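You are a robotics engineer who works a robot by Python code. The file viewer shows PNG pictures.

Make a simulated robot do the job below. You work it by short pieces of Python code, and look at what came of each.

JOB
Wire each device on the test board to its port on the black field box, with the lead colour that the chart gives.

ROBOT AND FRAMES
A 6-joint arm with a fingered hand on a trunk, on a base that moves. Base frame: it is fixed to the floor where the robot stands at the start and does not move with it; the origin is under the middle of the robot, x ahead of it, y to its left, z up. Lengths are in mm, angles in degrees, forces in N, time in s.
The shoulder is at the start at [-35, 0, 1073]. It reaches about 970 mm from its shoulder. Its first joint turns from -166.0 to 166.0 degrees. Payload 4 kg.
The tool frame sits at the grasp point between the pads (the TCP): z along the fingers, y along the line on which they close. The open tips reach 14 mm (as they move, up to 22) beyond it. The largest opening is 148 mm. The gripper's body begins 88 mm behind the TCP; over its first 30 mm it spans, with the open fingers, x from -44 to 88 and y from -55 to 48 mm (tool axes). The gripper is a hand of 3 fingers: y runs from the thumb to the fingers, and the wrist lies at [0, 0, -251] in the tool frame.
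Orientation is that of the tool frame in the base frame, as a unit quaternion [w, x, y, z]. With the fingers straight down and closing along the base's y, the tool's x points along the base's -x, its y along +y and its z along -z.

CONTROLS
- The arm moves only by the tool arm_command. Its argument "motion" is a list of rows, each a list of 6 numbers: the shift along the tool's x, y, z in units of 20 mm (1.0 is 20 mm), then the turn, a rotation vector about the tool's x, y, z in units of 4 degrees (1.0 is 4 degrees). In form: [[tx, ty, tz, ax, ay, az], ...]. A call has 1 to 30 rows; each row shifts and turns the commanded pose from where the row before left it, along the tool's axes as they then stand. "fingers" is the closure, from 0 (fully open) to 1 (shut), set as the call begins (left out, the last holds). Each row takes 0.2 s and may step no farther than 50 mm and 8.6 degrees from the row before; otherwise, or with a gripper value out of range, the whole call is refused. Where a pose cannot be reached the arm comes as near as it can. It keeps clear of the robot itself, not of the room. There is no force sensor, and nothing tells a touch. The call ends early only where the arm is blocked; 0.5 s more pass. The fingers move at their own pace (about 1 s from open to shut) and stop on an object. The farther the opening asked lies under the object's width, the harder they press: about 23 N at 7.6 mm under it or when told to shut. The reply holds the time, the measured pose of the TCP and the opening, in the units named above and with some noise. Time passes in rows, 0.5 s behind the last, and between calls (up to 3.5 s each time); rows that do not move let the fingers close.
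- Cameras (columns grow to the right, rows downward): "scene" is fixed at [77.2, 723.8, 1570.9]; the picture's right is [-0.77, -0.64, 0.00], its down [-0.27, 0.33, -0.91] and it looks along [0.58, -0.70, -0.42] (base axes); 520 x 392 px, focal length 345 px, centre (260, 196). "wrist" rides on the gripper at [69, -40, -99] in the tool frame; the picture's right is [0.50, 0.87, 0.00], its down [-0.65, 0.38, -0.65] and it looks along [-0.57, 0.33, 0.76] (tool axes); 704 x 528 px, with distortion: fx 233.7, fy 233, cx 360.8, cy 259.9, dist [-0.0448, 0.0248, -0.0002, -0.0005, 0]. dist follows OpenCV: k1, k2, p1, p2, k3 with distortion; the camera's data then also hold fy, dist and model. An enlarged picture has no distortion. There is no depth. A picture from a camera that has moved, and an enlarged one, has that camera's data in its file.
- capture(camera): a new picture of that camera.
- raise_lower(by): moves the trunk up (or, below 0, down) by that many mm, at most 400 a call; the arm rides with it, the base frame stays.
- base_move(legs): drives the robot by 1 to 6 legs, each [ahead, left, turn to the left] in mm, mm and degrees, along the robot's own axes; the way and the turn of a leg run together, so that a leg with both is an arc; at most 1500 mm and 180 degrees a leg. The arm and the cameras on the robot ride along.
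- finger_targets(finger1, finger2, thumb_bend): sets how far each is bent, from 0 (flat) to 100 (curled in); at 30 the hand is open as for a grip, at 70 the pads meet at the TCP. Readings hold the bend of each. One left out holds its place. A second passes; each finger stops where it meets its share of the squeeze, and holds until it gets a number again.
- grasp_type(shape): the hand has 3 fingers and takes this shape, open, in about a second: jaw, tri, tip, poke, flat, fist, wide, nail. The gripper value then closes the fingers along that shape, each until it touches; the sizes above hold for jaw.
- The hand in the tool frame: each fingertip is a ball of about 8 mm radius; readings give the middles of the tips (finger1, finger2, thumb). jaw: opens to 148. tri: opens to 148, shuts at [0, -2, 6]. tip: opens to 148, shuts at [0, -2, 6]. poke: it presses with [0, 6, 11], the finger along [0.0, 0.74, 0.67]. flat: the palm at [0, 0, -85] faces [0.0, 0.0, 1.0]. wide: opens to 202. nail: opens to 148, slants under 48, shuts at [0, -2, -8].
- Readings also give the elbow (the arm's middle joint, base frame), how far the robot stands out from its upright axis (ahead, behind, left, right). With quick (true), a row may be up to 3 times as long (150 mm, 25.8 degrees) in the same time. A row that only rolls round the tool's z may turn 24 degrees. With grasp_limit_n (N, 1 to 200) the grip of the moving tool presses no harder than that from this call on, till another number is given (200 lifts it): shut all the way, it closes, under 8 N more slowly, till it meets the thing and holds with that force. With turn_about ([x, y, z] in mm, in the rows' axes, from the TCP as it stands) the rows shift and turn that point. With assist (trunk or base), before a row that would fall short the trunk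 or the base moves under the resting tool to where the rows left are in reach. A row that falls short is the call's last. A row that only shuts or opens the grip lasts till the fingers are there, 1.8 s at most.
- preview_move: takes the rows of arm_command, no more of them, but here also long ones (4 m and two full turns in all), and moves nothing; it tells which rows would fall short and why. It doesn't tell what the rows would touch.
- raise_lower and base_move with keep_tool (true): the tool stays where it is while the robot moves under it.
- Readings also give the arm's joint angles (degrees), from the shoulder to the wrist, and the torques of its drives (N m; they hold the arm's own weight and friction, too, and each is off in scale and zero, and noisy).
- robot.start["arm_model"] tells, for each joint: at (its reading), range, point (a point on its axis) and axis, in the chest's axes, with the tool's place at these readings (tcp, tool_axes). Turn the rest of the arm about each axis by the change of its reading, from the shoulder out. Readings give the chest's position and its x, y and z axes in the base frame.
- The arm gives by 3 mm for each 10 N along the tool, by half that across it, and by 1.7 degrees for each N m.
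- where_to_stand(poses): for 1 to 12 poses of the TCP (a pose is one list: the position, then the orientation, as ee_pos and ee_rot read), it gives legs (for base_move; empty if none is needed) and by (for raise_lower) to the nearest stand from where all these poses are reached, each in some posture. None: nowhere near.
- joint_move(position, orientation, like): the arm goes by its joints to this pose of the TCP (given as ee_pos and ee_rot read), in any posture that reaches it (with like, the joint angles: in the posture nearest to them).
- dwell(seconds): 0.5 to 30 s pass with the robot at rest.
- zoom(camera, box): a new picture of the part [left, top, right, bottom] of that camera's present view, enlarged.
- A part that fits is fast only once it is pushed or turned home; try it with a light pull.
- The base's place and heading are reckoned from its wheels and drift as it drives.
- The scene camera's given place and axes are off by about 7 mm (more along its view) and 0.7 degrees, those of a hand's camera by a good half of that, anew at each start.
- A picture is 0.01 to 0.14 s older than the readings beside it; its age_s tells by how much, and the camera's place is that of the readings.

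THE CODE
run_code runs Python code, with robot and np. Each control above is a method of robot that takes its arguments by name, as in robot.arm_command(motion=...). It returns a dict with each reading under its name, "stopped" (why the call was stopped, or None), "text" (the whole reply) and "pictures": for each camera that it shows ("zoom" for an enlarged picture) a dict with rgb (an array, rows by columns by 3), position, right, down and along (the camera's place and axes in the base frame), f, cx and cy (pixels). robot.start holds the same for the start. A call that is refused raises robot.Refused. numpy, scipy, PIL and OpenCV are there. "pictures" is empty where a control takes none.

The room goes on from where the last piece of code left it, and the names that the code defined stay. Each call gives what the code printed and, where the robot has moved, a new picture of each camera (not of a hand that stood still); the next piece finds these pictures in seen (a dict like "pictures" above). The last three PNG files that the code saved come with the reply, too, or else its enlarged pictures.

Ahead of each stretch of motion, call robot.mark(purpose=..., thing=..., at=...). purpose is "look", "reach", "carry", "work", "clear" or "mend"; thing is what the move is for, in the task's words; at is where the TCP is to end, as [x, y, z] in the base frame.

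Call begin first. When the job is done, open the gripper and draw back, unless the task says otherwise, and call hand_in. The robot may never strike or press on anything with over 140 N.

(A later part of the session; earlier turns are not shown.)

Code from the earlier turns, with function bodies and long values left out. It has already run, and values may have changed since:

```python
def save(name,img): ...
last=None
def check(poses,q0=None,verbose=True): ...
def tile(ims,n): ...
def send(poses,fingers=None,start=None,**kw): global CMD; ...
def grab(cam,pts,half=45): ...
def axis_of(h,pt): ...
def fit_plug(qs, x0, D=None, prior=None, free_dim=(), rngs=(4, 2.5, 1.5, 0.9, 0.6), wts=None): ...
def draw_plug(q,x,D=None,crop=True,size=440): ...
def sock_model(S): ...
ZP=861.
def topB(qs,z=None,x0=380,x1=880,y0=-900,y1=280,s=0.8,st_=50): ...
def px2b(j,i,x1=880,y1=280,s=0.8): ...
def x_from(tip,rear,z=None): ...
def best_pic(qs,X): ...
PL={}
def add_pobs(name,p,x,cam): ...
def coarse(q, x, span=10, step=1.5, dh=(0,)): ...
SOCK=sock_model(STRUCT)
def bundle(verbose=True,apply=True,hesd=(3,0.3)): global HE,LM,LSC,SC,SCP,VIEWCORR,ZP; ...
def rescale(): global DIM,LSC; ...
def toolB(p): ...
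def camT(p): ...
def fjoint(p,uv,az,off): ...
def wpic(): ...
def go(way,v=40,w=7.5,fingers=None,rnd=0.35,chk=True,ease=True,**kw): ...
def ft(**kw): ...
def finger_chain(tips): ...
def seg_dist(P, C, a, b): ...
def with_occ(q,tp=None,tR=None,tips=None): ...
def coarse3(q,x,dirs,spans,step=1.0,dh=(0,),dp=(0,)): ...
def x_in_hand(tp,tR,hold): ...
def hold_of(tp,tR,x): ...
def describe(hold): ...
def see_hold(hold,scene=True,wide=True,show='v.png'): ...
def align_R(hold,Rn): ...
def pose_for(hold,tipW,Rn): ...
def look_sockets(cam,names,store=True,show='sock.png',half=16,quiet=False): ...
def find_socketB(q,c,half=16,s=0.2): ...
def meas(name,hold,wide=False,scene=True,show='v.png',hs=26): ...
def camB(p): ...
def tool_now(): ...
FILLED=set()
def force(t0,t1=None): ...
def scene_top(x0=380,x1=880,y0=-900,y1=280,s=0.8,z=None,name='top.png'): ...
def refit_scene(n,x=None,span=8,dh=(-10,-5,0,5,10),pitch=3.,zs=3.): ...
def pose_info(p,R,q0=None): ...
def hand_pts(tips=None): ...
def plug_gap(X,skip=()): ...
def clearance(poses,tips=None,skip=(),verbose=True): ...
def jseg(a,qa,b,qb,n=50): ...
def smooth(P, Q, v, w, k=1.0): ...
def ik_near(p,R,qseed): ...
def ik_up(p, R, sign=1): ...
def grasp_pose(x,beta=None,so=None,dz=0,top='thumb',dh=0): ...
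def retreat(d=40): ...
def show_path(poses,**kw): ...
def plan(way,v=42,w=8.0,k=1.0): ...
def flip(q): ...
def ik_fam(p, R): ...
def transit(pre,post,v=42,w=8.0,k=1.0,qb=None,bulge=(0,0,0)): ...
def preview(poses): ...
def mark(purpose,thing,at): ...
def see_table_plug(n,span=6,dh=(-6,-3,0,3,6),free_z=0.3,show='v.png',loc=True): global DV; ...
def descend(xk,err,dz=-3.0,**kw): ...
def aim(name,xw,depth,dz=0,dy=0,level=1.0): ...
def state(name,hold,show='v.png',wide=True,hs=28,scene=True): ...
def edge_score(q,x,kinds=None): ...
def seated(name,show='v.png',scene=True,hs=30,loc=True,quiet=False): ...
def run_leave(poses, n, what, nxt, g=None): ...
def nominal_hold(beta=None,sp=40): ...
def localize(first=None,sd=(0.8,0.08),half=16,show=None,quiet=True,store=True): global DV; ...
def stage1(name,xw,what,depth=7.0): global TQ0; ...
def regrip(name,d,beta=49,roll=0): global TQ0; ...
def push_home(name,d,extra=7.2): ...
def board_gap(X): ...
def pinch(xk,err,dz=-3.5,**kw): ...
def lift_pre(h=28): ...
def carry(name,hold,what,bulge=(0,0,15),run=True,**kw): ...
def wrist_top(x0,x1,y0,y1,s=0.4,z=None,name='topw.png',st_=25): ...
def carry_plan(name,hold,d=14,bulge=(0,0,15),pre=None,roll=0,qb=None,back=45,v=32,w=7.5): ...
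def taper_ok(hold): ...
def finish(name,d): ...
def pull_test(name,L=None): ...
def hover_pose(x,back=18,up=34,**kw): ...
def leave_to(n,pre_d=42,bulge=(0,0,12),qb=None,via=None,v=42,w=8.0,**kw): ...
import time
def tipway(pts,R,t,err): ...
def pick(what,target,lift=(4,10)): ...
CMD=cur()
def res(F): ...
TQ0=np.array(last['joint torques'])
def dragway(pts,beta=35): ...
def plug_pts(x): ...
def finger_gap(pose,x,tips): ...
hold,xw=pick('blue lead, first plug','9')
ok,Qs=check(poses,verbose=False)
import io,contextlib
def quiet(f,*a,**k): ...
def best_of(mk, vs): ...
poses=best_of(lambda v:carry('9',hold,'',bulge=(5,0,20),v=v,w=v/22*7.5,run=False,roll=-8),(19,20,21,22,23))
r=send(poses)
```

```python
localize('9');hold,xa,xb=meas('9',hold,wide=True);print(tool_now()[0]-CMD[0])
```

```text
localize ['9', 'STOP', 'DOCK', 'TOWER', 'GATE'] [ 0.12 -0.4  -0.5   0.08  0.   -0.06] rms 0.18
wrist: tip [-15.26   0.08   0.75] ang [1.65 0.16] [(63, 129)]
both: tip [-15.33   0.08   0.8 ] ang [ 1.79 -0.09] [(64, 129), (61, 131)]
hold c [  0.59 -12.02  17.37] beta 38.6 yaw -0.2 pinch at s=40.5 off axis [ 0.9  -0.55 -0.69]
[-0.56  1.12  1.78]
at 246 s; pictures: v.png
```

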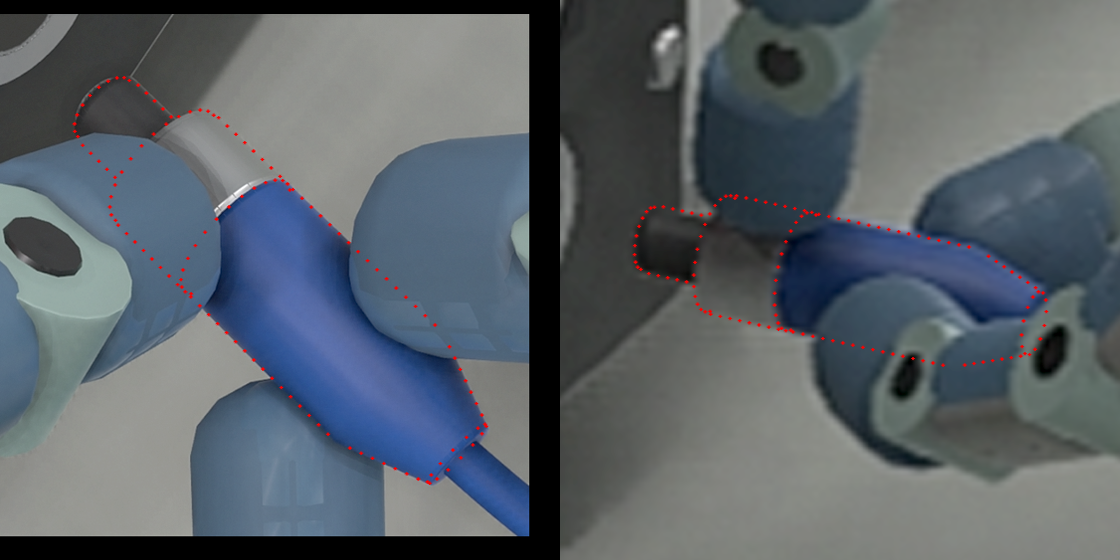

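```python
ERR=np.array([0.0,1.2,1.8])
d,xw,hold=stage1('9',xb,'blue lead into port 9',depth=8)
```

```text
t 247.9 stop None B [ 808.45 -553.64  906.76] err [-0.89 -0.78  1.83] [0.15 0.27 0.23] w 14.8 bend [67.0, 69.0, 62.0] q [-14.3, 35.5, 0.0, 88.0, 120.0, -19.4, 63.3]
localize ['STOP', 'DOCK', 'TOWER', 'GATE'] [-0.97 -0.87 -0.36  0.07  0.01  0.03] rms 0.09
SEATED depth 4.4 (scan 4.5) off [-0.05  0.43] ang [-0.21  7.32] [(46, 126), (25, 131)] force [ 6.5  -0.09  0.18] tool err [-2.12  0.05  2.48]
hold c [-0.82 -9.03 18.12] beta 31.5 yaw 0.9 pinch at s=39.7 off axis [ 2.02 -2.32 -3.85]
tips [[14.0, 4.9, 5.4], [-12.2, 6.0, 2.6], [-0.4, -21.1, 6.3]] [67.0, 69.0, 62.0]
at 248 s; pictures: scene, wrist, v.png
```

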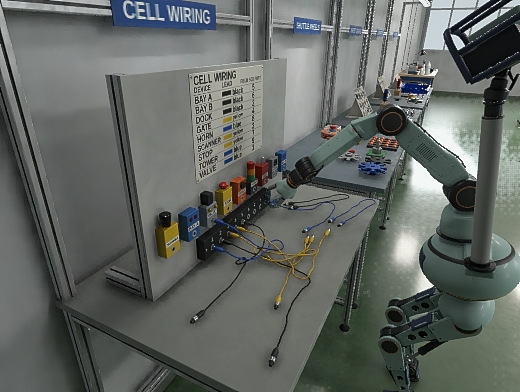

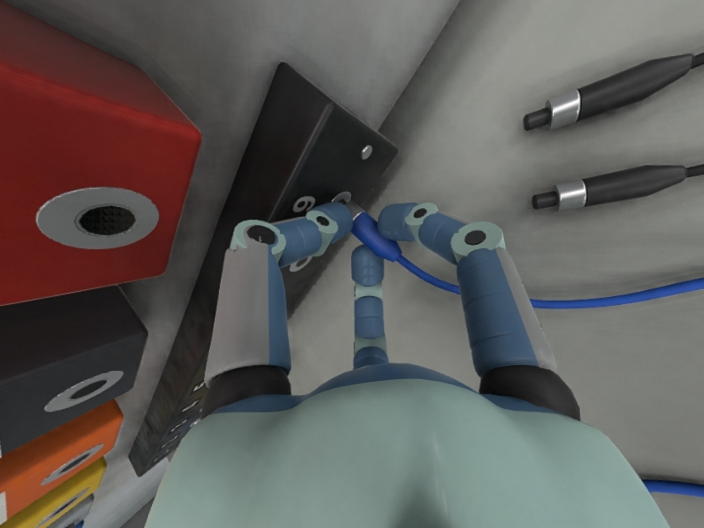

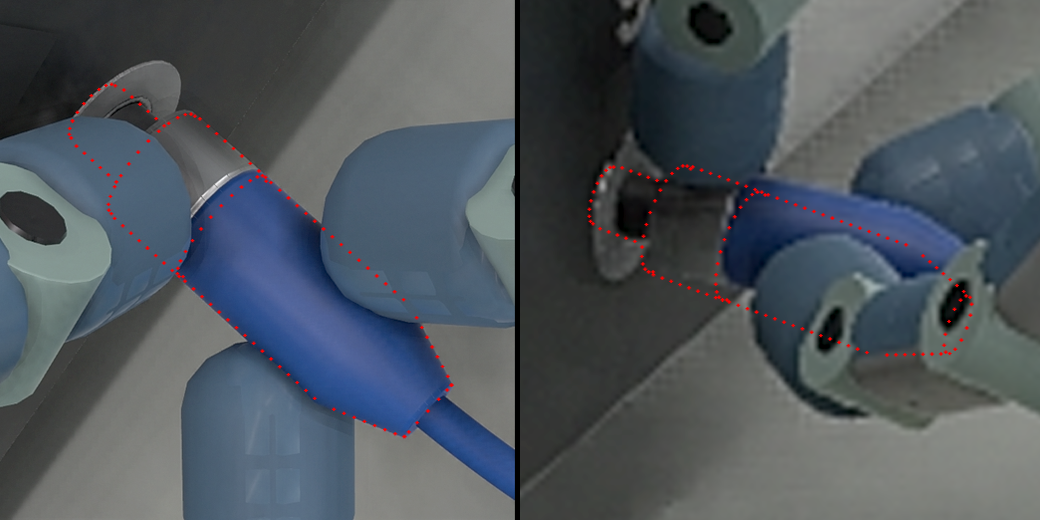

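```python
def seated(name,show='v.png',scene=True,hs=30,loc=True,quiet=False):
    if loc: localize(store=False)
    tp,tR=tool_now();S=SOCK[name];c=S+[-16,0,0]
    qs=[with_occ(camB(grab('wrist',[c],half=hs)[0]),tp,tR)]
    if scene: qs.append(with_occ(camB(grab('scene',[c],half=30)[0]),tp,tR))
    for q in qs: q['occ']=(lambda o:(lambda P,C:o(P,C)|(P[:,0]>S[0]-0.5)))(q['occ'])
    pri=lambda x:np.r_[(x[:3]+(S[0]+1-x[0])*axis_of(x[3],x[4])/axis_of(x[3],x[4])[0]-S)[1:]*4,x[3]*0.05,x[4]*0.05]
    mk=lambda d,h,pt:np.r_[S+(d-20)*axis_of(h,pt),h,pt]
    sc=lambda x:sum(edge_score(q,x,(3,6,7))*w+0.5*w*edge_score(q,x,(1,2)) for q,w in zip(qs,(1,0.4)))
    c_=[(sc(mk(d,h,pt)),d,h,pt) for d in np.arange(0,11.1,0.75) for h in(-3,0,3) for pt in(-3,0,3,6)]
    c_.sort(reverse=True);fits=[]
    for _,d,h,pt in c_[:6]:
        x,_,ql=fit_plug(qs,mk(d,h,pt),prior=pri,rngs=(1.1,0.7,0.5));fits.append((sum(a for a,b in ql),d,x,ql))
    fits.sort(key=lambda f:-f[0]);_,d,x,ql=fits[0]
    tip=x[:3]+20*axis_of(*x[3:]);h=hold_of(tp,tR,x)
    print('SEATED depth %.1f (scan %.1f)'%(tip[0]-S[0],d),'off',(tip-S)[1:],'ang',x[3:],ql,'force',force(TQ0),'tool err',tp-CMD[0]);
    if not quiet: describe(h);print('tips',last['fingertips'],last['bend'])
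    if show: save(show,tile([draw_plug(q,x,size=520) for q in qs],2))
    return tip[0]-S[0],x,h
t0=time.time();d,xw,hold=seated('9');print(time.time()-t0)
```

```text
localize ['STOP', 'DOCK', 'TOWER', 'GATE'] [-0.98 -0.87 -0.36  0.07  0.01  0.03] rms 0.10
SEATED depth 4.4 (scan 4.5) off [0.11 0.02] ang [2.26 0.58] [(56, 129), (43, 131)] force [ 6.5  -0.09  0.18] tool err [-2.12  0.05  2.48]
hold c [  0.14 -10.06  16.62] beta 37.8 yaw -2.5 pinch at s=40.0 off axis [-0.11 -0.28 -0.37]
tips [[14.0, 4.9, 5.4], [-12.2, 6.0, 2.6], [-0.4, -21.1, 6.3]] [67.0, 69.0, 62.0]
32.77169895172119
at 248 s; pictures: v.png
```

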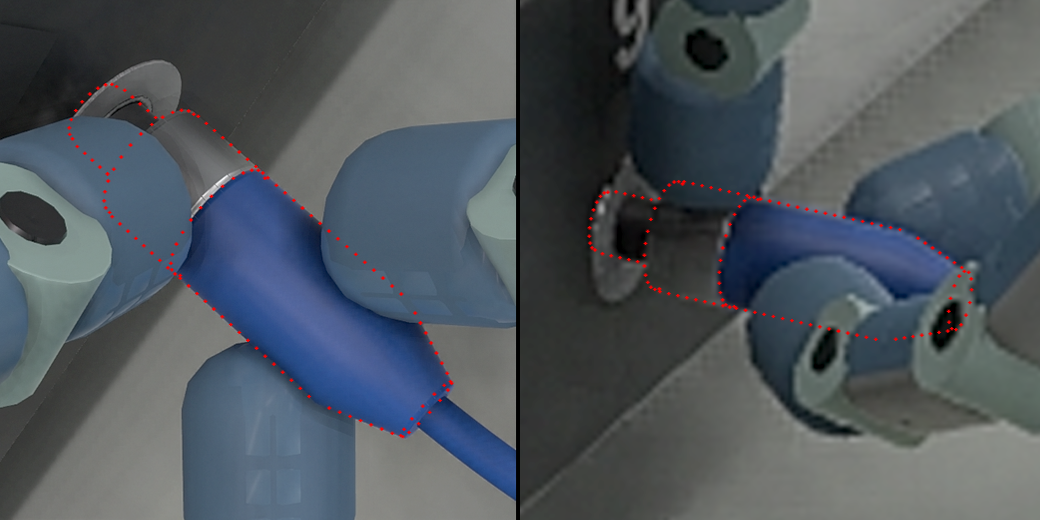

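```python
def seated(name,show='v.png',scene=True,hs=30,loc=True,quiet=False):
    if loc: localize(store=False)
    tp,tR=tool_now();S=SOCK[name];c=S+[-16,0,0]
    qs=[with_occ(camB(grab('wrist',[c],half=hs)[0]),tp,tR)]
    if scene: qs.append(with_occ(camB(grab('scene',[c],half=30)[0]),tp,tR))
    for q in qs: q['occ']=(lambda o:(lambda P,C:o(P,C)|(P[:,0]>S[0]-0.5)))(q['occ'])
    pri=lambda x:np.r_[(x[:3]+(S[0]+1-x[0])*axis_of(x[3],x[4])/axis_of(x[3],x[4])[0]-S)[1:]*4,x[3]*0.05,x[4]*0.05]
    mk=lambda d,h,pt:np.r_[S+(d-20)*axis_of(h,pt),h,pt]
    sc=lambda x:sum(edge_score(q,x,(3,6,7))*w+0.5*w*edge_score(q,x,(1,2)) for q,w in zip(qs,(1,0.4)))
    d0=max((sc(mk(d,0,pt)),d) for d in np.arange(0,11.1,0.75) for pt in(-1,3))[1]
    c_=[(sc(mk(d,h,pt)),d,h,pt) for d in(d0-0.4,d0+0.4) for h in(-2.5,0,2.5) for pt in(-3,0,3)]
    c_.sort(reverse=True);fits=[]
    for _,d,h,pt in c_[:3]:
        x,_,ql=fit_plug(qs,mk(d,h,pt),prior=pri,rngs=(1.1,0.7,0.5));fits.append((sum(a for a,b in ql),d,x,ql))
    fits.sort(key=lambda f:-f[0]);_,d,x,ql=fits[0]
    tip=x[:3]+20*axis_of(*x[3:]);h=hold_of(tp,tR,x)
    print('SEATED depth %.1f (scan %.1f)'%(tip[0]-S[0],d),'off',(tip-S)[1:],'ang',x[3:],ql,'force',force(TQ0),'tool err',tp-CMD[0]);
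    if not quiet: describe(h);print('tips',last['fingertips'],last['bend'])
    if show: save(show,tile([draw_plug(q,x,size=520) for q in qs],2))
    return tip[0]-S[0],x,h
t0=time.time();d,xw,hold=regrip('9',d,roll=-8);print(time.time()-t0)
```

```text
t 249.4 stop None B [ 796.67 -554.1   906.56] err [ 1.47 -0.27  2.17] [ 0.08 -0.07  0.09] w 28.9 bend [62.0, 63.0, 62.0] q [-14.7, 33.3, 0.0, 99.5, 60.2, -20.1, 122.9]
localize ['STOP', 'DOCK', 'TOWER', 'GATE'] [-1.42  0.59 -0.85  0.01  0.01 -0.02] rms 0.25
SEATED depth 4.6 (scan 5.6) off [0.2  0.21] ang [3.82 3.65] [(72, 127), (84, 133)] force [0. 0. 0.] tool err [-0.37  0.66  2.31]
hold c [  0.41 -14.97  27.88] beta 45.1 yaw -3.1 pinch at s=53.9 off axis [-1.8   2.29  2.14]
tips [[20.0, 10.6, 6.0], [-19.1, 11.8, 6.1], [0.1, -22.5, 6.1]] [62.0, 63.0, 62.0]
36.70632004737854
at 249 s; pictures: scene, wrist, v0.png
```

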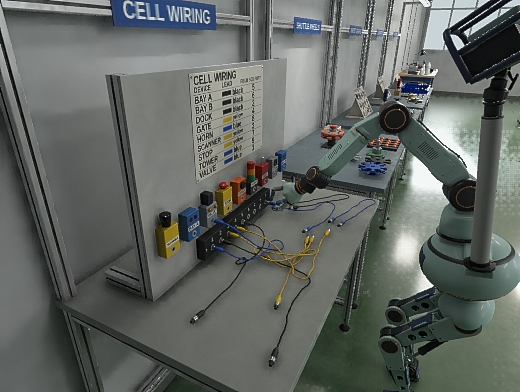

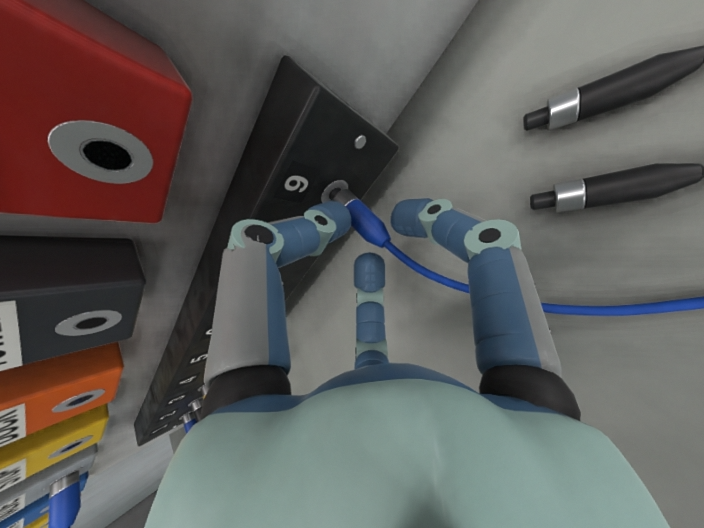

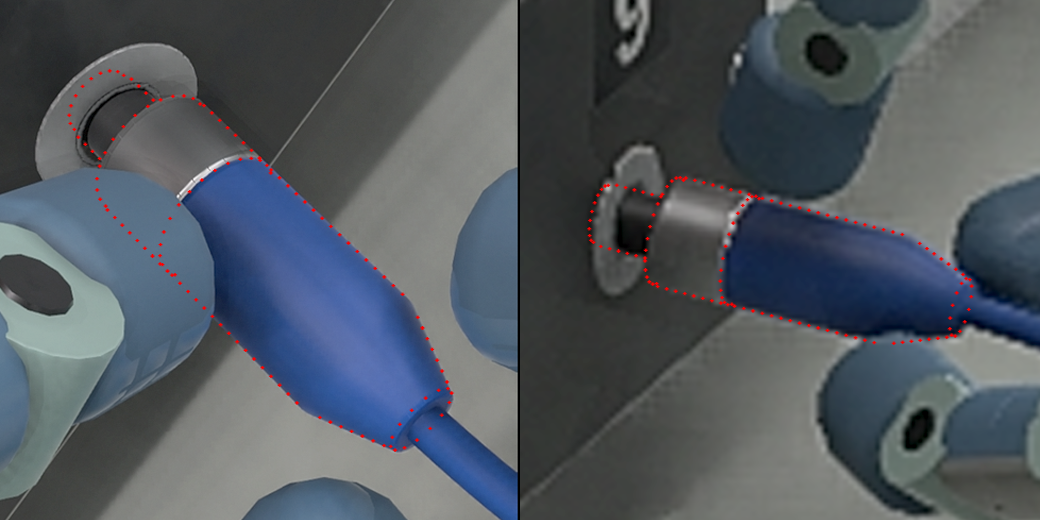

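```python
def finish_a(name):
    ft(finger1=80,finger2=80,thumb_bend=66)
    d,xw,hold=seated(name,show='v1.png');s,oz,ox=taper_ok(hold);print('taper',round(s,1),round(oz,1),round(ox,1))
    if not(48.5<s<53.5 and -3.5<oz<2.5): print('CHECK GRIP');return d,xw,hold
    return push_home(name,d)
def finish_b(name):
    d,xw,hold=pull_test(name)
    if d>9.3: FILLED.add(name);print('DONE',name)
    return d,xw,hold
t0=time.time();d,xw,hold=finish_a('9');print(time.time()-t0)
```

```text
t 251.0 bend [70.0, 70.0, 67.0] w 7.9 tips [[9.9, 4.9, 2.0], [-9.7, 3.9, 1.9], [0.0, -14.5, 6.3]] None
localize ['STOP', 'DOCK', 'TOWER', 'GATE'] [-1.35  0.34 -0.53  0.03  0.01 -0.02] rms 0.25
SEATED depth 4.7 (scan 5.6) off [ 0.08 -0.06] ang [ 1.05 -1.23] [(43, 125), (48, 131)] force [-0.09  0.04 -1.53] tool err [-0.24  0.64  2.89]
hold c [ -0.3  -15.53  27.14] beta 50.4 yaw -1.0 pinch at s=52.1 off axis [-0.16 -0.53 -0.44]
tips [[9.9, 4.9, 2.0], [-9.7, 3.9, 1.9], [0.0, -14.5, 6.3]] [70.0, 70.0, 67.0]
taper 52.1 0.7 -0.2
t 252.4 stop None B [ 804.02 -553.28  906.36] err [-3.81  0.56  1.97] [0.01 0.13 0.3 ] w 7.9 bend [69.0, 69.0, 67.0] q [-14.4, 34.3, 0.0, 97.2, 63.0, -19.1, 119.6]
localize ['STOP', 'DOCK', 'TOWER', 'GATE'] [-0.04 -0.03 -1.4   0.12  0.01 -0.04] rms 0.15
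SEATED depth 10.2 (scan 10.1) off [0.2  0.38] ang [1.36 2.31] [(30, 127), (35, 131)] force [11.48 -0.62 -3.22] tool err [-4.58  0.99  2.17]
hold c [  0.03 -13.75  25.03] beta 46.6 yaw -0.8 pinch at s=51.0 off axis [-0.8  -0.5  -0.48]
tips [[10.0, 7.4, 2.1], [-10.7, 6.7, 2.0], [0.4, -12.6, 5.9]] [69.0, 69.0, 67.0]
67.03254508972168
at 252 s; pictures: scene, wrist, v1.png, v0.png
```

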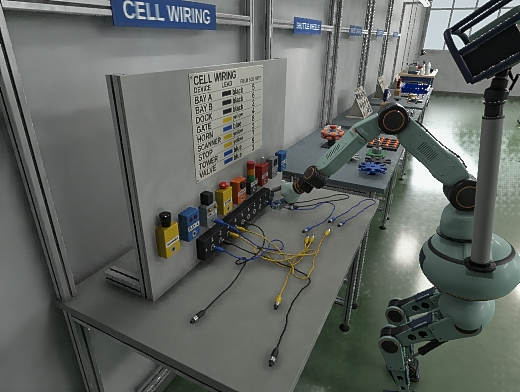

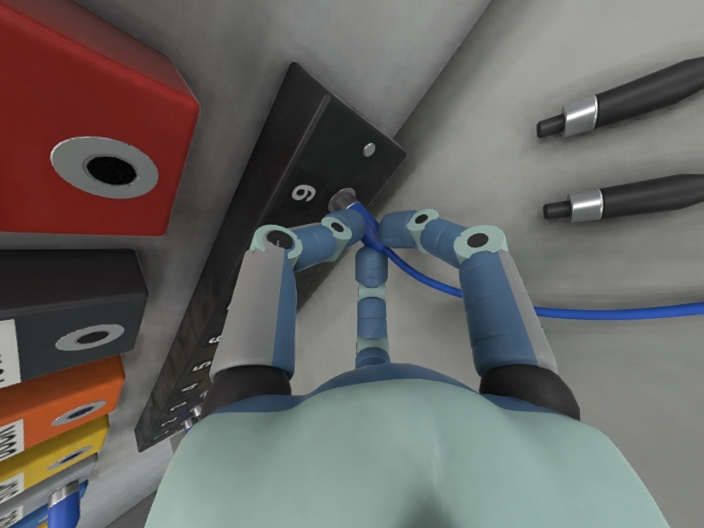

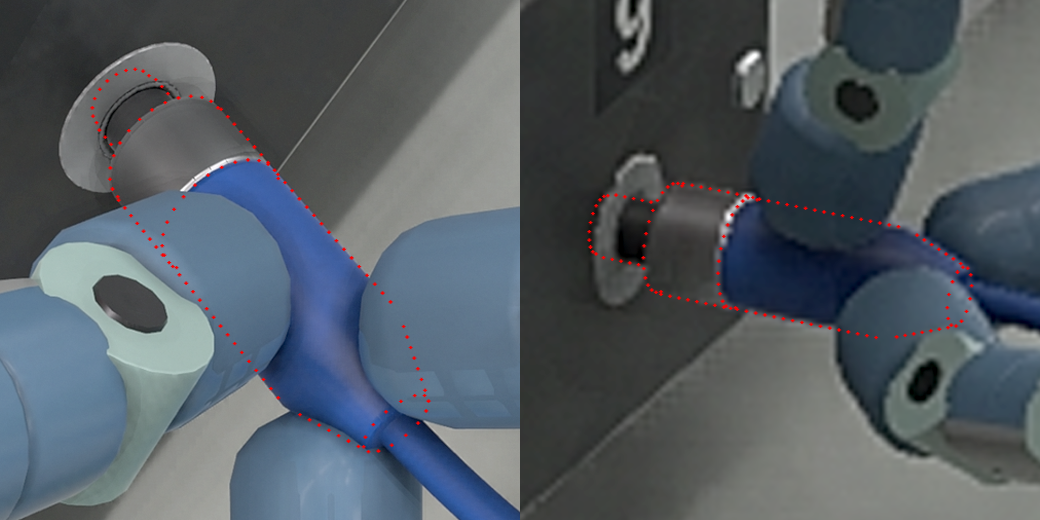

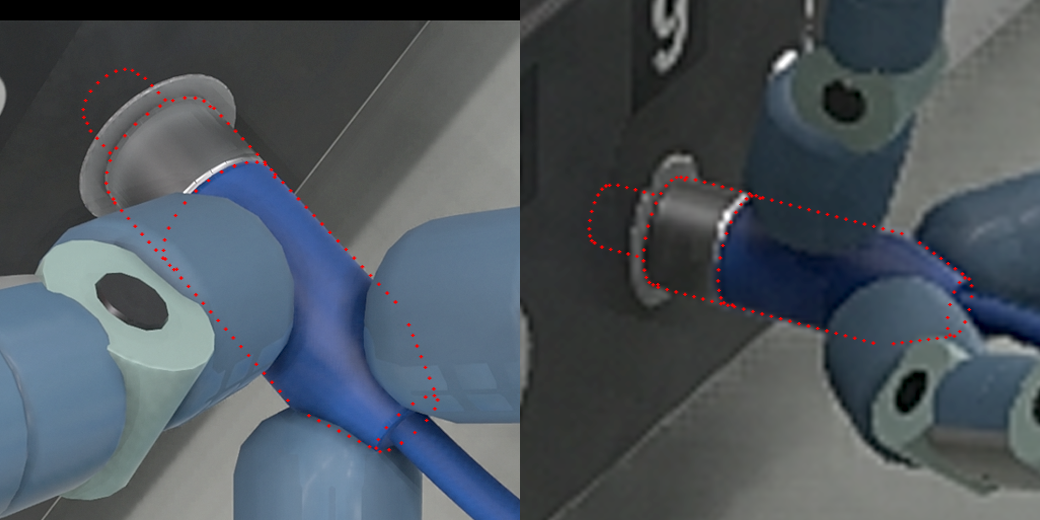

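```python
d,xw,hold=finish_b('9')
qs,im=scene_top(380,880,-1000,-150,s=0.55)
```

```text
t 253.2 stop None B [ 800.77 -554.09  905.26] err [ 1.91 -0.26  0.87] [ 0.03 -0.25  0.18] w 7.5 bend [70.0, 70.0, 67.0] q [-14.5, 33.8, 0.0, 98.6, 60.6, -19.9, 122.3]
localize ['STOP', 'DOCK', 'TOWER', 'GATE'] [-0.02  1.52 -0.3   0.17  0.   -0.03] rms 0.13
SEATED depth 10.6 (scan 10.9) off [0.36 0.17] ang [2.31 0.99] [(29, 127), (36, 131)] force [-4.51 -0.78 -0.27] tool err [0.88 0.35 1.69]
hold c [ -0.36 -16.87  27.61] beta 47.9 yaw -2.0 pinch at s=53.1 off axis [-0.97 -0.81 -0.77]
tips [[10.0, 4.8, 2.1], [-10.4, 4.1, 2.5], [0.3, -15.0, 7.1]] [70.0, 70.0, 67.0]
DONE 9
at 253 s; pictures: scene, wrist, v.png, top.png
```

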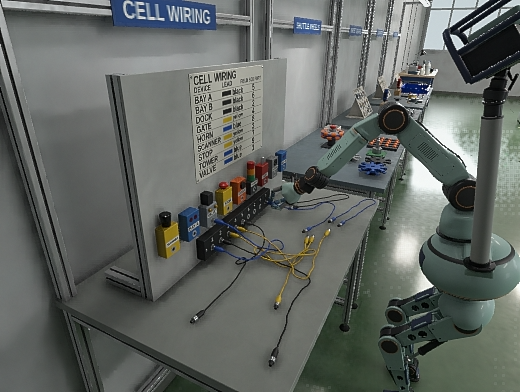

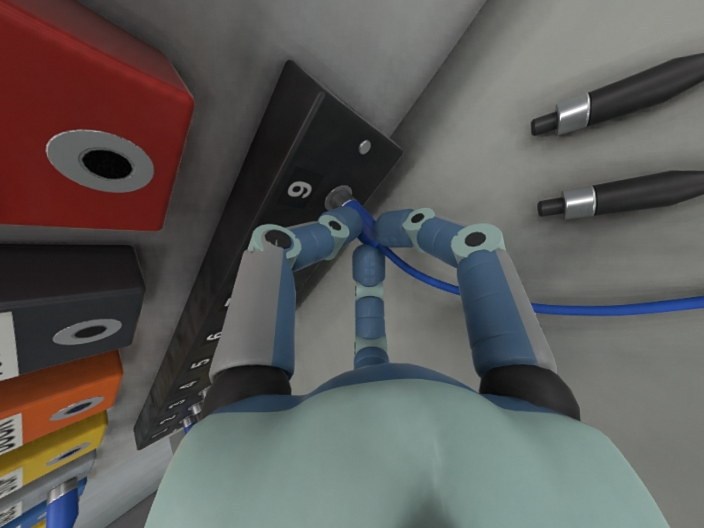

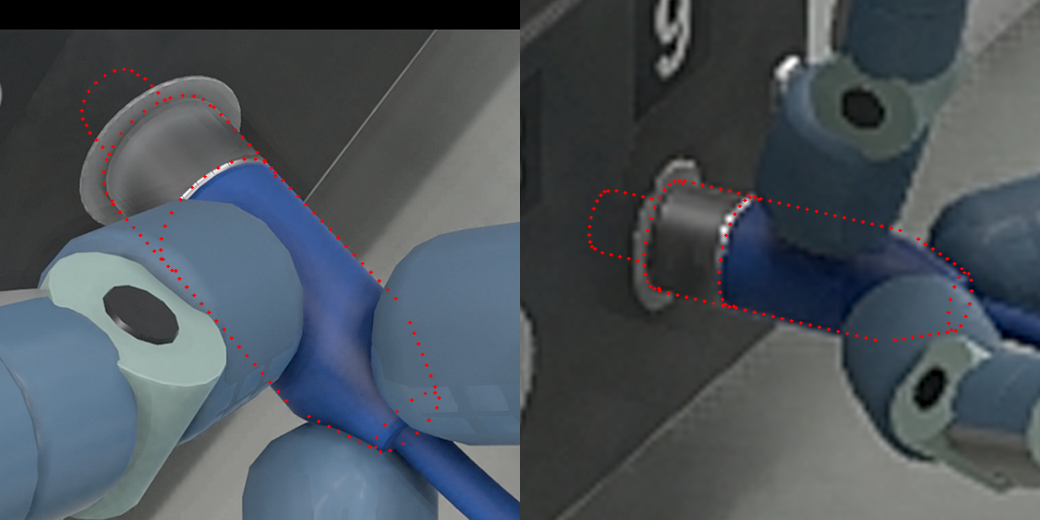

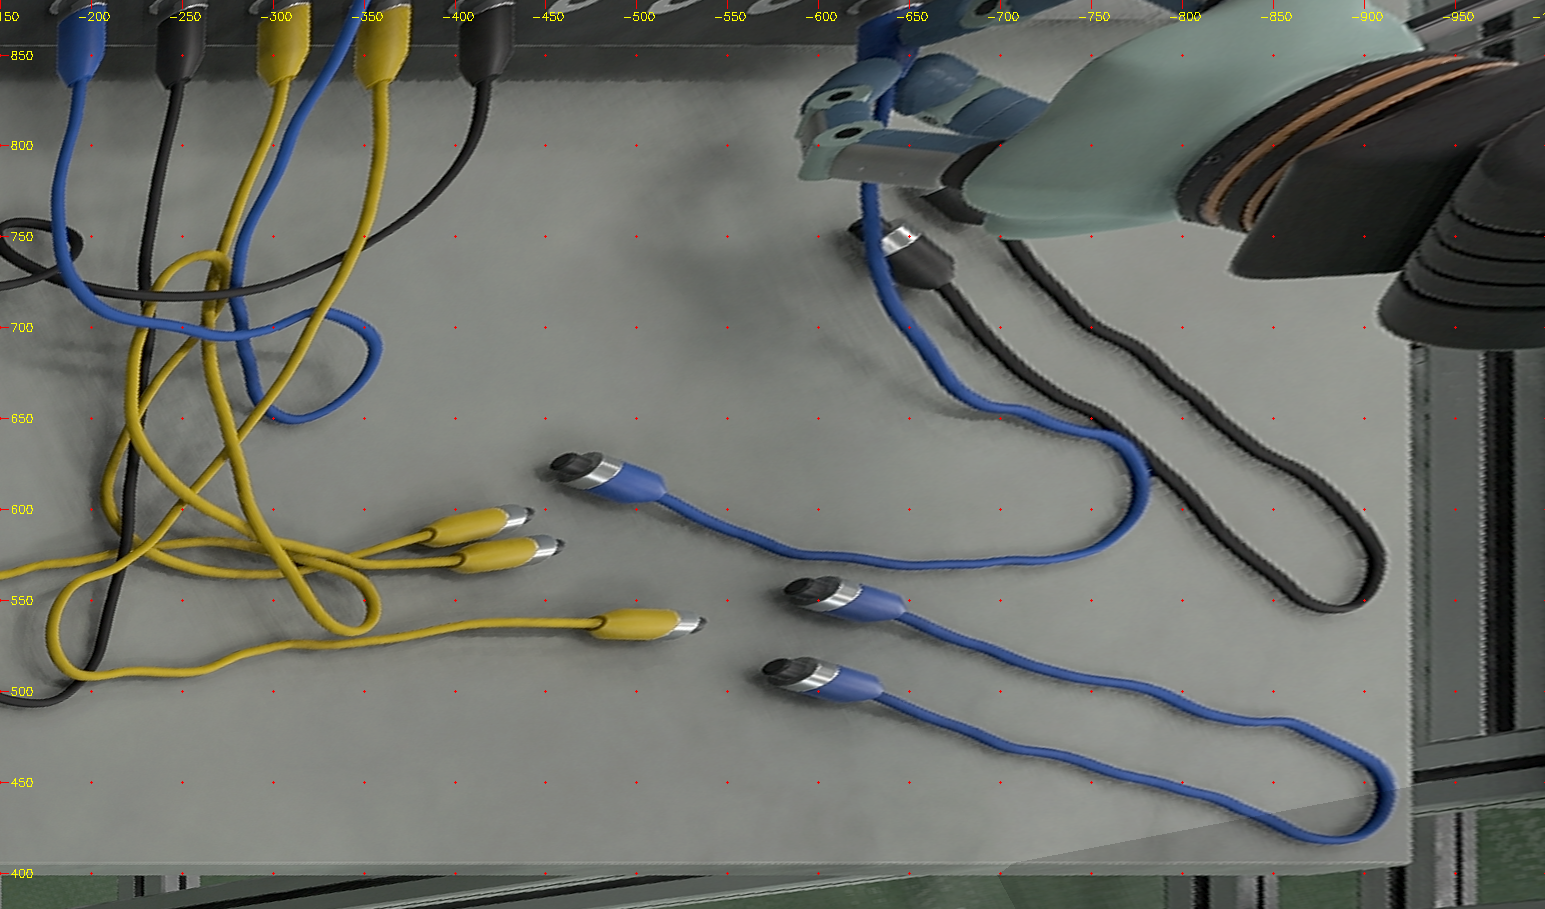

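```python
def leave_to2(n,pre_d=45,bulge=(0,0,15),via=None,vs=(38,40,42,44),**kw):
    ps=best_of(lambda v:leave_to(n,pre_d=pre_d,bulge=bulge,via=via,v=v,w=min(8.2,v/42*8),**kw),vs)
    show_path(ps,skip=tuple(k for k in FILLED if np.linalg.norm(SOCK[k]-CMD[0])<60));return ps
quiet(refit_scene,'B3a');quiet(refit_scene,'B3b');print(PL['B3a'],PL['B3b'])
poses=leave_to2('B3a',bulge=(0,0,18),beta=41)
xk,err=run_leave(poses,'B3a','blue lead','third blue lead, first plug')
qs,im=wrist_top(470,630,-720,-540,s=0.22,z=ZP-5)
```

```text
[ 552.33 -607.64  855.17   74.2     0.01] [ 508.22 -595.07  855.17   74.2     0.04]
ok True min j5 2.5 step 16.1 v 42 n 13
ik ok True n 13 end [ 19.  22.   0. 121.  61.  53.  37.] min [-15.  13.   0.  99.  57. -21.  37.] max [ 19.  34.   0. 121.  65.  53. 122.] maxstep 16.1
clearance {'board': (15.0, 'tip', 0), 'table': (33.5, 'tip', 12), 'plugs': (151.2, 'j2', 0)}
[[ 799. -554.  904.  -15.   34.   99.   61.  -20.  122.]
 [ 752. -556.  940.  -15.   24.  108.   63.  -16.  115.]
 [ 710. -574.  946.   -9.   18.  113.   57.   -2.  105.]
 [ 666. -593.  946.   -2.   14.  117.   63.   12.   83.]
 [ 620. -614.  940.    6.   13.  120.   62.   28.   67.]
 [ 572. -635.  926.   15.   15.  121.   60.   44.   50.]
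 [ 543. -643.  897.   19.   22.  121.   61.   53.   37.]]
t 256.5 stop None B [ 543.58 -643.09  899.56] err [ 0.88 -0.18  2.25] [ 0.11 -0.02 -0.01] w 31.6 bend [61.0, 61.0, 61.0] q [19.7, 21.5, 0.0, 120.4, 61.1, 52.9, 37.1]
[[20.9, 11.4, 5.7], [-21.3, 11.8, 6.1], [-0.2, -24.2, 5.9]]
B3a [ 553.3  -608.11  855.46   74.3    -0.03] [(99, 129)] moved [ 0.97 -0.47  0.29  0.09 -0.03] tool err [-0.09 -0.32  2.06]
at 257 s; pictures: scene, wrist, v.png, topw.png
```

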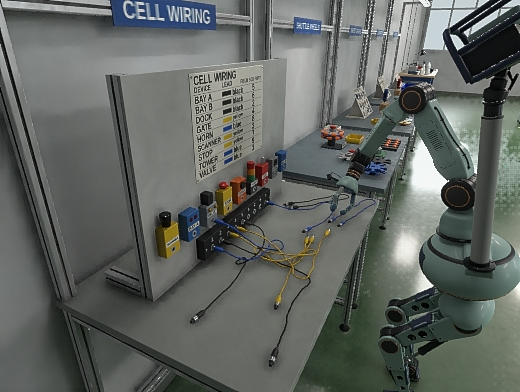

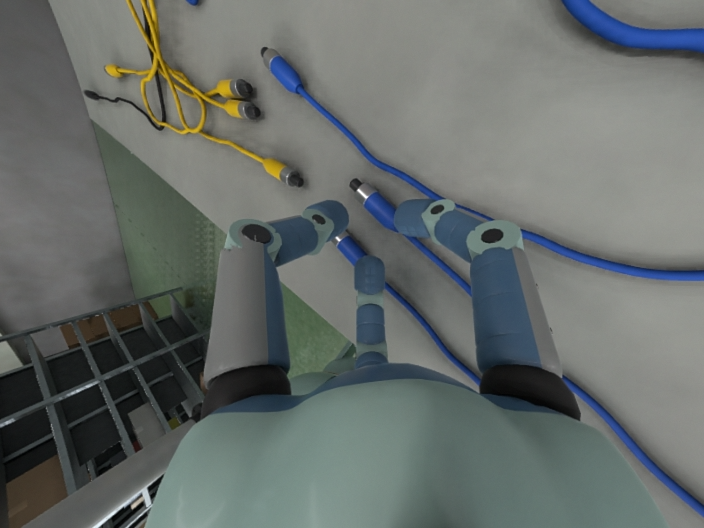

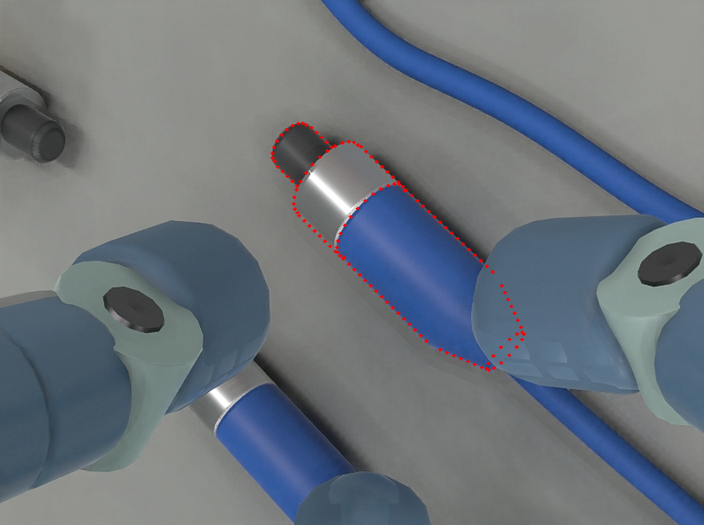

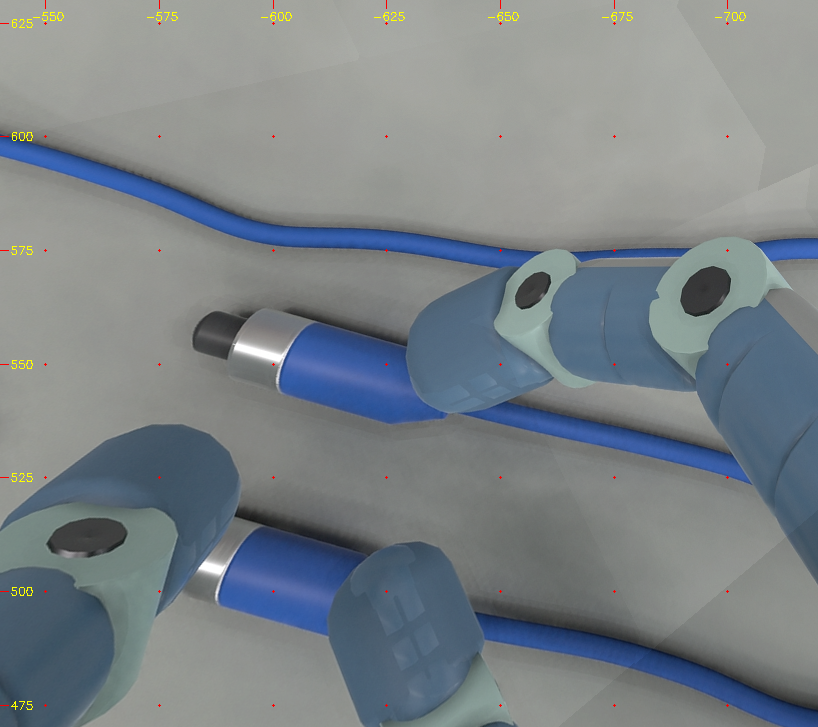

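```python
def descend2(xk,err,dz=-3.0,g=0.825,side=0.0,n=None,**kw):
    kw.setdefault('so',42.5)
    pg,Rg=grasp_pose(np.r_[xk[:2],ZP,xk[3],0.],dz=dz,**kw);a=axis_of(xk[3],0);pg=pg-err+side*np.array([-a[1],a[0],0])
    poses=plan([(pg+[0,0,15]-2*a,Rg),(pg,Rg)],v=11,w=4,k=0.5)
    r=send(poses,fingers=g);tp,tR=tool_now();print(r['fingertips'],[(tp+tR@np.array(t)).round(1) for t in r['fingertips'][:2]],tp-CMD[0])
    PL[n]=xk;x2,_=see_table_plug(n,span=3,dh=(-3,0,3));h=hold_of(tp,tR,x2);describe(h);s,oz,ox=taper_ok(h)
    return 39.5<s<45 and abs(oz)<2 and abs(ox)<3.5
ok=descend2(xk,err+[0,0.8,0],n='B3a',beta=41)
if ok: hold,xw=pick('third blue lead, first plug','8')
```

```text
t 258.0 stop None B [ 549.38 -626.65  864.76] err [ 0.83 -0.82  2.7 ] [ 0.12  0.02 -0.21] w 24.5 bend [64.0, 64.0, 63.0] q [16.9, 26.0, 0.0, 120.2, 65.8, 49.4, 33.2]
[[17.2, 8.6, 4.4], [-17.3, 8.9, 6.3], [-0.1, -21.0, 5.7]] [array([ 564.1, -634.6,  856.3]), array([ 531.2, -624.2,  854.7])] [ 0.02 -0.64  3.24]
B3a [ 553.37 -608.2   855.45   74.14    0.11] [(86, 129)] moved [ 0.06 -0.09 -0.01 -0.15  0.14] tool err [ 0.02 -0.64  3.24]
hold c [-0.4  -7.76 19.83] beta 41.0 yaw -0.1 pinch at s=42.0 off axis [ 0.31 -0.07 -0.08]
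t 259.0 bend [67.0, 68.0, 63.0] w 14.4 tips [[14.1, 5.0, 4.1], [-12.9, 4.9, 4.0], [-0.1, -21.0, 5.7]] None
t 259.7 stop None B [ 548.31 -625.9   874.06] err [-0.23 -0.08  2.  ] [-0.15 -0.02 -0.25] w 14.4 bend [67.0, 68.0, 63.0] q [16.9, 24.9, 0.0, 120.4, 65.0, 49.7, 34.3]
t 260.7 bend [68.0, 69.0, 62.0] w 12.1 tips [[12.3, 3.2, 4.0], [-12.8, 2.0, 3.8], [-0.7, -20.6, 4.9]] None
plug [ 555.11 -604.38  868.17   73.16    2.29] [(67, 129)]
hold c [  1.13 -13.57  17.97] beta 38.8 yaw 0.9 pinch at s=41.4 off axis [-1.04 -0.54 -0.64]
at 261 s; pictures: scene, wrist, v.png
```

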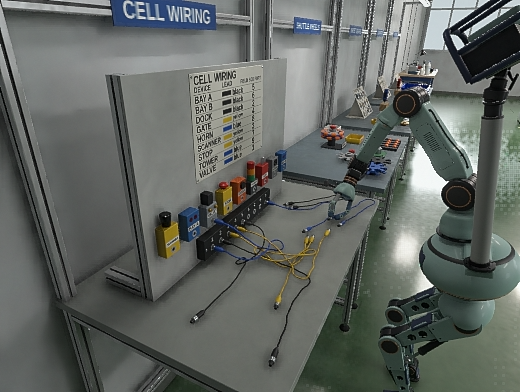

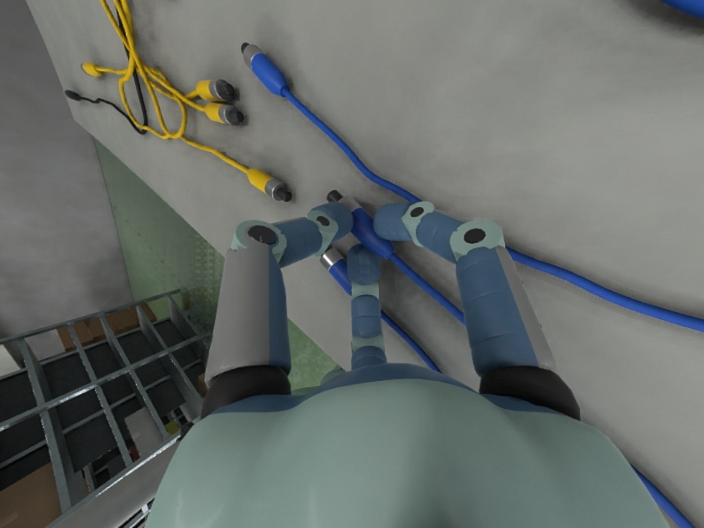

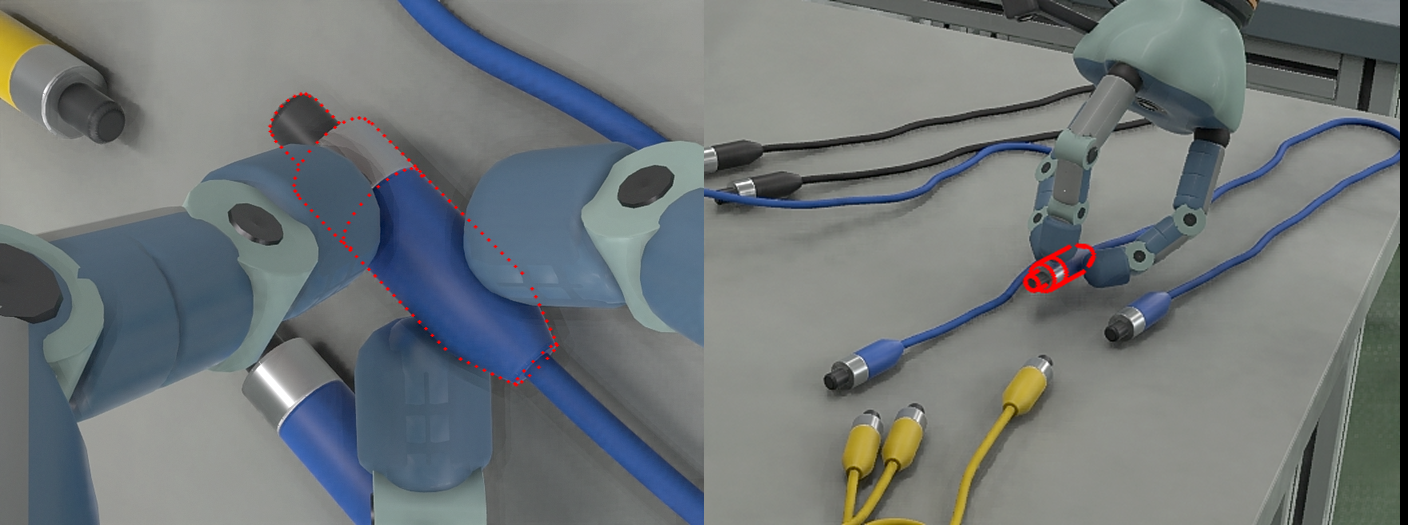

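```python
def carry2(name,hold,what,vs=(24,26,28,30),**kw):
    poses=best_of(lambda v:carry(name,hold,'',v=v,w=min(8,v/26*7.5),run=False,**kw),vs)
    show_path(poses)
    mark('carry',what,poses[-1][0])
    r=send(poses);print(r['fingertips'])
    localize(name);out=meas(name,hold,wide=True);print(tool_now()[0]-CMD[0])
    return out
hold,xa,xb=carry2('8',hold,'third blue lead, first plug',bulge=(0,0,38),roll=-5)
```

```text
ok True min j5 2.5 step 7.5 v 24 n 16
ik ok True n 16 end [-19.  34.   0.  91. 115. -19.  73.] min [-20.  13.   0.  91.  64. -19.  34.] max [ 17.  34.   0. 123. 115.  50.  83.] maxstep 7.5
clearance {'board': (24.7, 'tip', 15), 'table': (12.5, 'tip', 0), 'plugs': (16.9, 'j3', 15)}
[[ 549. -626.  877.   17.   24.  121.   65.   50.   35.]
 [ 558. -620.  904.   15.   20.  121.   65.   48.   40.]
 [ 591. -598.  927.    9.   14.  123.   72.   36.   49.]
 [ 628. -574.  942.    1.   13.  122.   79.   22.   58.]
 [ 664. -551.  944.   -7.   15.  119.   87.    9.   66.]
 [ 698. -529.  935.  -14.   19.  113.   93.   -3.   77.]
 [ 730. -508.  920.  -19.   26.  105.  101.  -15.   83.]
 [ 774. -501.  907.  -19.   33.   94.  112.  -19.   76.]]
t 264.8 stop None B [ 786.67 -501.28  905.26] err [ 1.52 -0.04  0.64] [ 0.09 -0.01  0.01] w 11.4 bend [69.0, 70.0, 62.0] q [-18.8, 34.0, 0.0, 91.2, 115.6, -18.8, 72.0]
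[[11.6, 1.3, 2.2], [-10.7, 2.6, 2.9], [-0.7, -20.6, 4.9]]
localize ['8', 'STOP', 'DOCK', 'TOWER'] [-1.23 -1.09  0.65  0.12 -0.06 -0.01] rms 0.38
wrist: tip [-15.37   2.26   3.21] ang [ 5.95 11.13] [(56, 126)]
both: tip [-14.95   2.66   2.02] ang [ 5.69 11.03] [(45, 126), (52, 133)]
hold c [ -0.23 -12.62  18.72] beta 27.3 yaw -4.0 pinch at s=40.4 off axis [-0.76 -3.48 -6.85]
[-0.62  0.17  2.38]
at 267 s; pictures: scene, wrist, v.png
```

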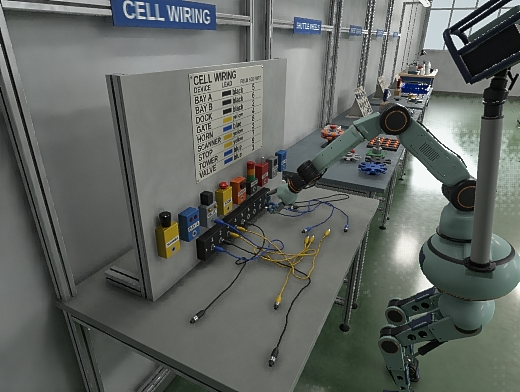

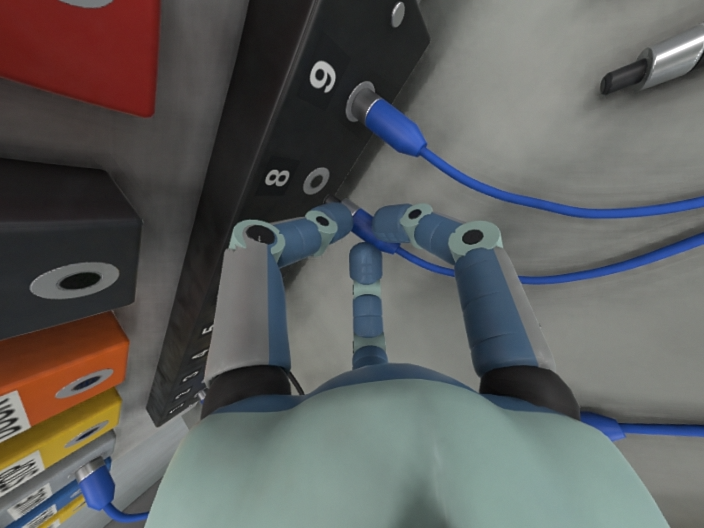

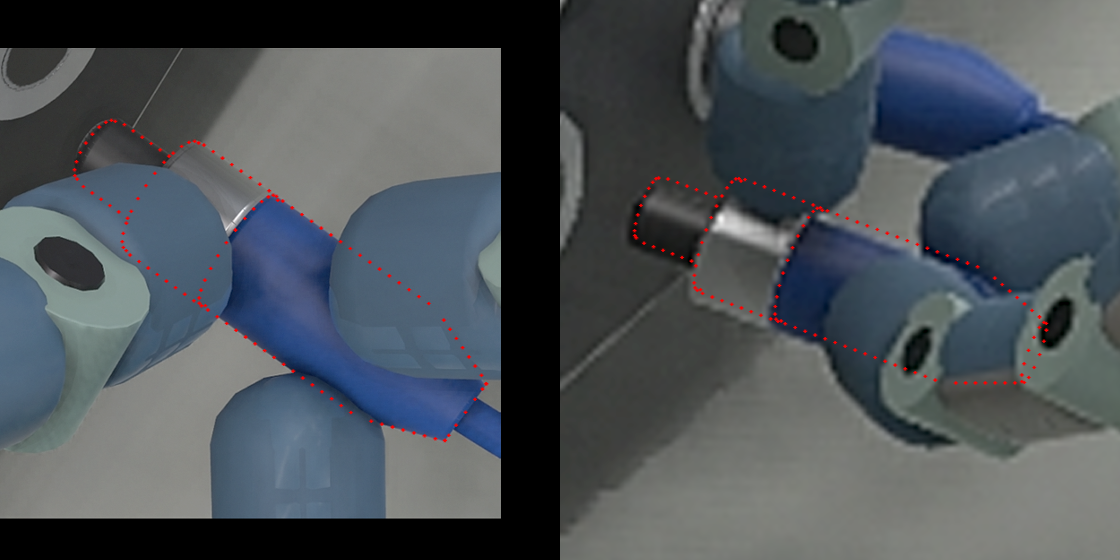

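```python
tp,tR=tool_now();S=SOCK['8']
qs=[with_occ(camB(grab('wrist',[xb[:3]-4*axis_of(*xb[3:])],half=34)[0]),tp,tR),with_occ(camB(grab('scene',[xb[:3]],half=30)[0]),tp,tR)]
best=[]
for dy,dz,dh,dp in((0,0,0,0),(0.7,-1.2,0,0),(1.2,-2,0,2),(1,-2,-2,4),(0.5,-1.5,2,-2)):
    x,_,ql=fit_plug(qs,xb+[0,dy,dz,dh,dp],rngs=(1.5,1.2,1,0.7,0.5));best.append((sum(a for a,b in ql),x));print(x[:3]+20*axis_of(*x[3:])-S,x[3:],ql)
best.sort(key=lambda b:-b[0]);xb=best[0][1];hold=hold_of(tp,tR,xb);describe(hold)
save('v.png',tile([draw_plug(q,xb,size=560) for q in qs],2))
qs_,im=scene_top(380,880,-1000,-150,s=0.55)
```

```text
[-14.89   2.67   2.03] [ 5.69 10.96] [(46, 126), (53, 133)]
[-14.89   2.74   1.88] [ 5.79 10.78] [(46, 131), (54, 133)]
[-14.99   2.86   1.57] [ 6.11 10.17] [(52, 129), (56, 133)]
[-14.89   2.73   1.86] [ 5.79 10.72] [(46, 131), (52, 133)]
[-14.97   3.01   1.11] [6.54 8.99] [(54, 129), (56, 133)]
hold c [ -0.87 -12.03  19.93] beta 29.4 yaw -4.8 pinch at s=40.8 off axis [-0.43 -4.03 -7.23]
at 267 s; pictures: v.png, top.png
```

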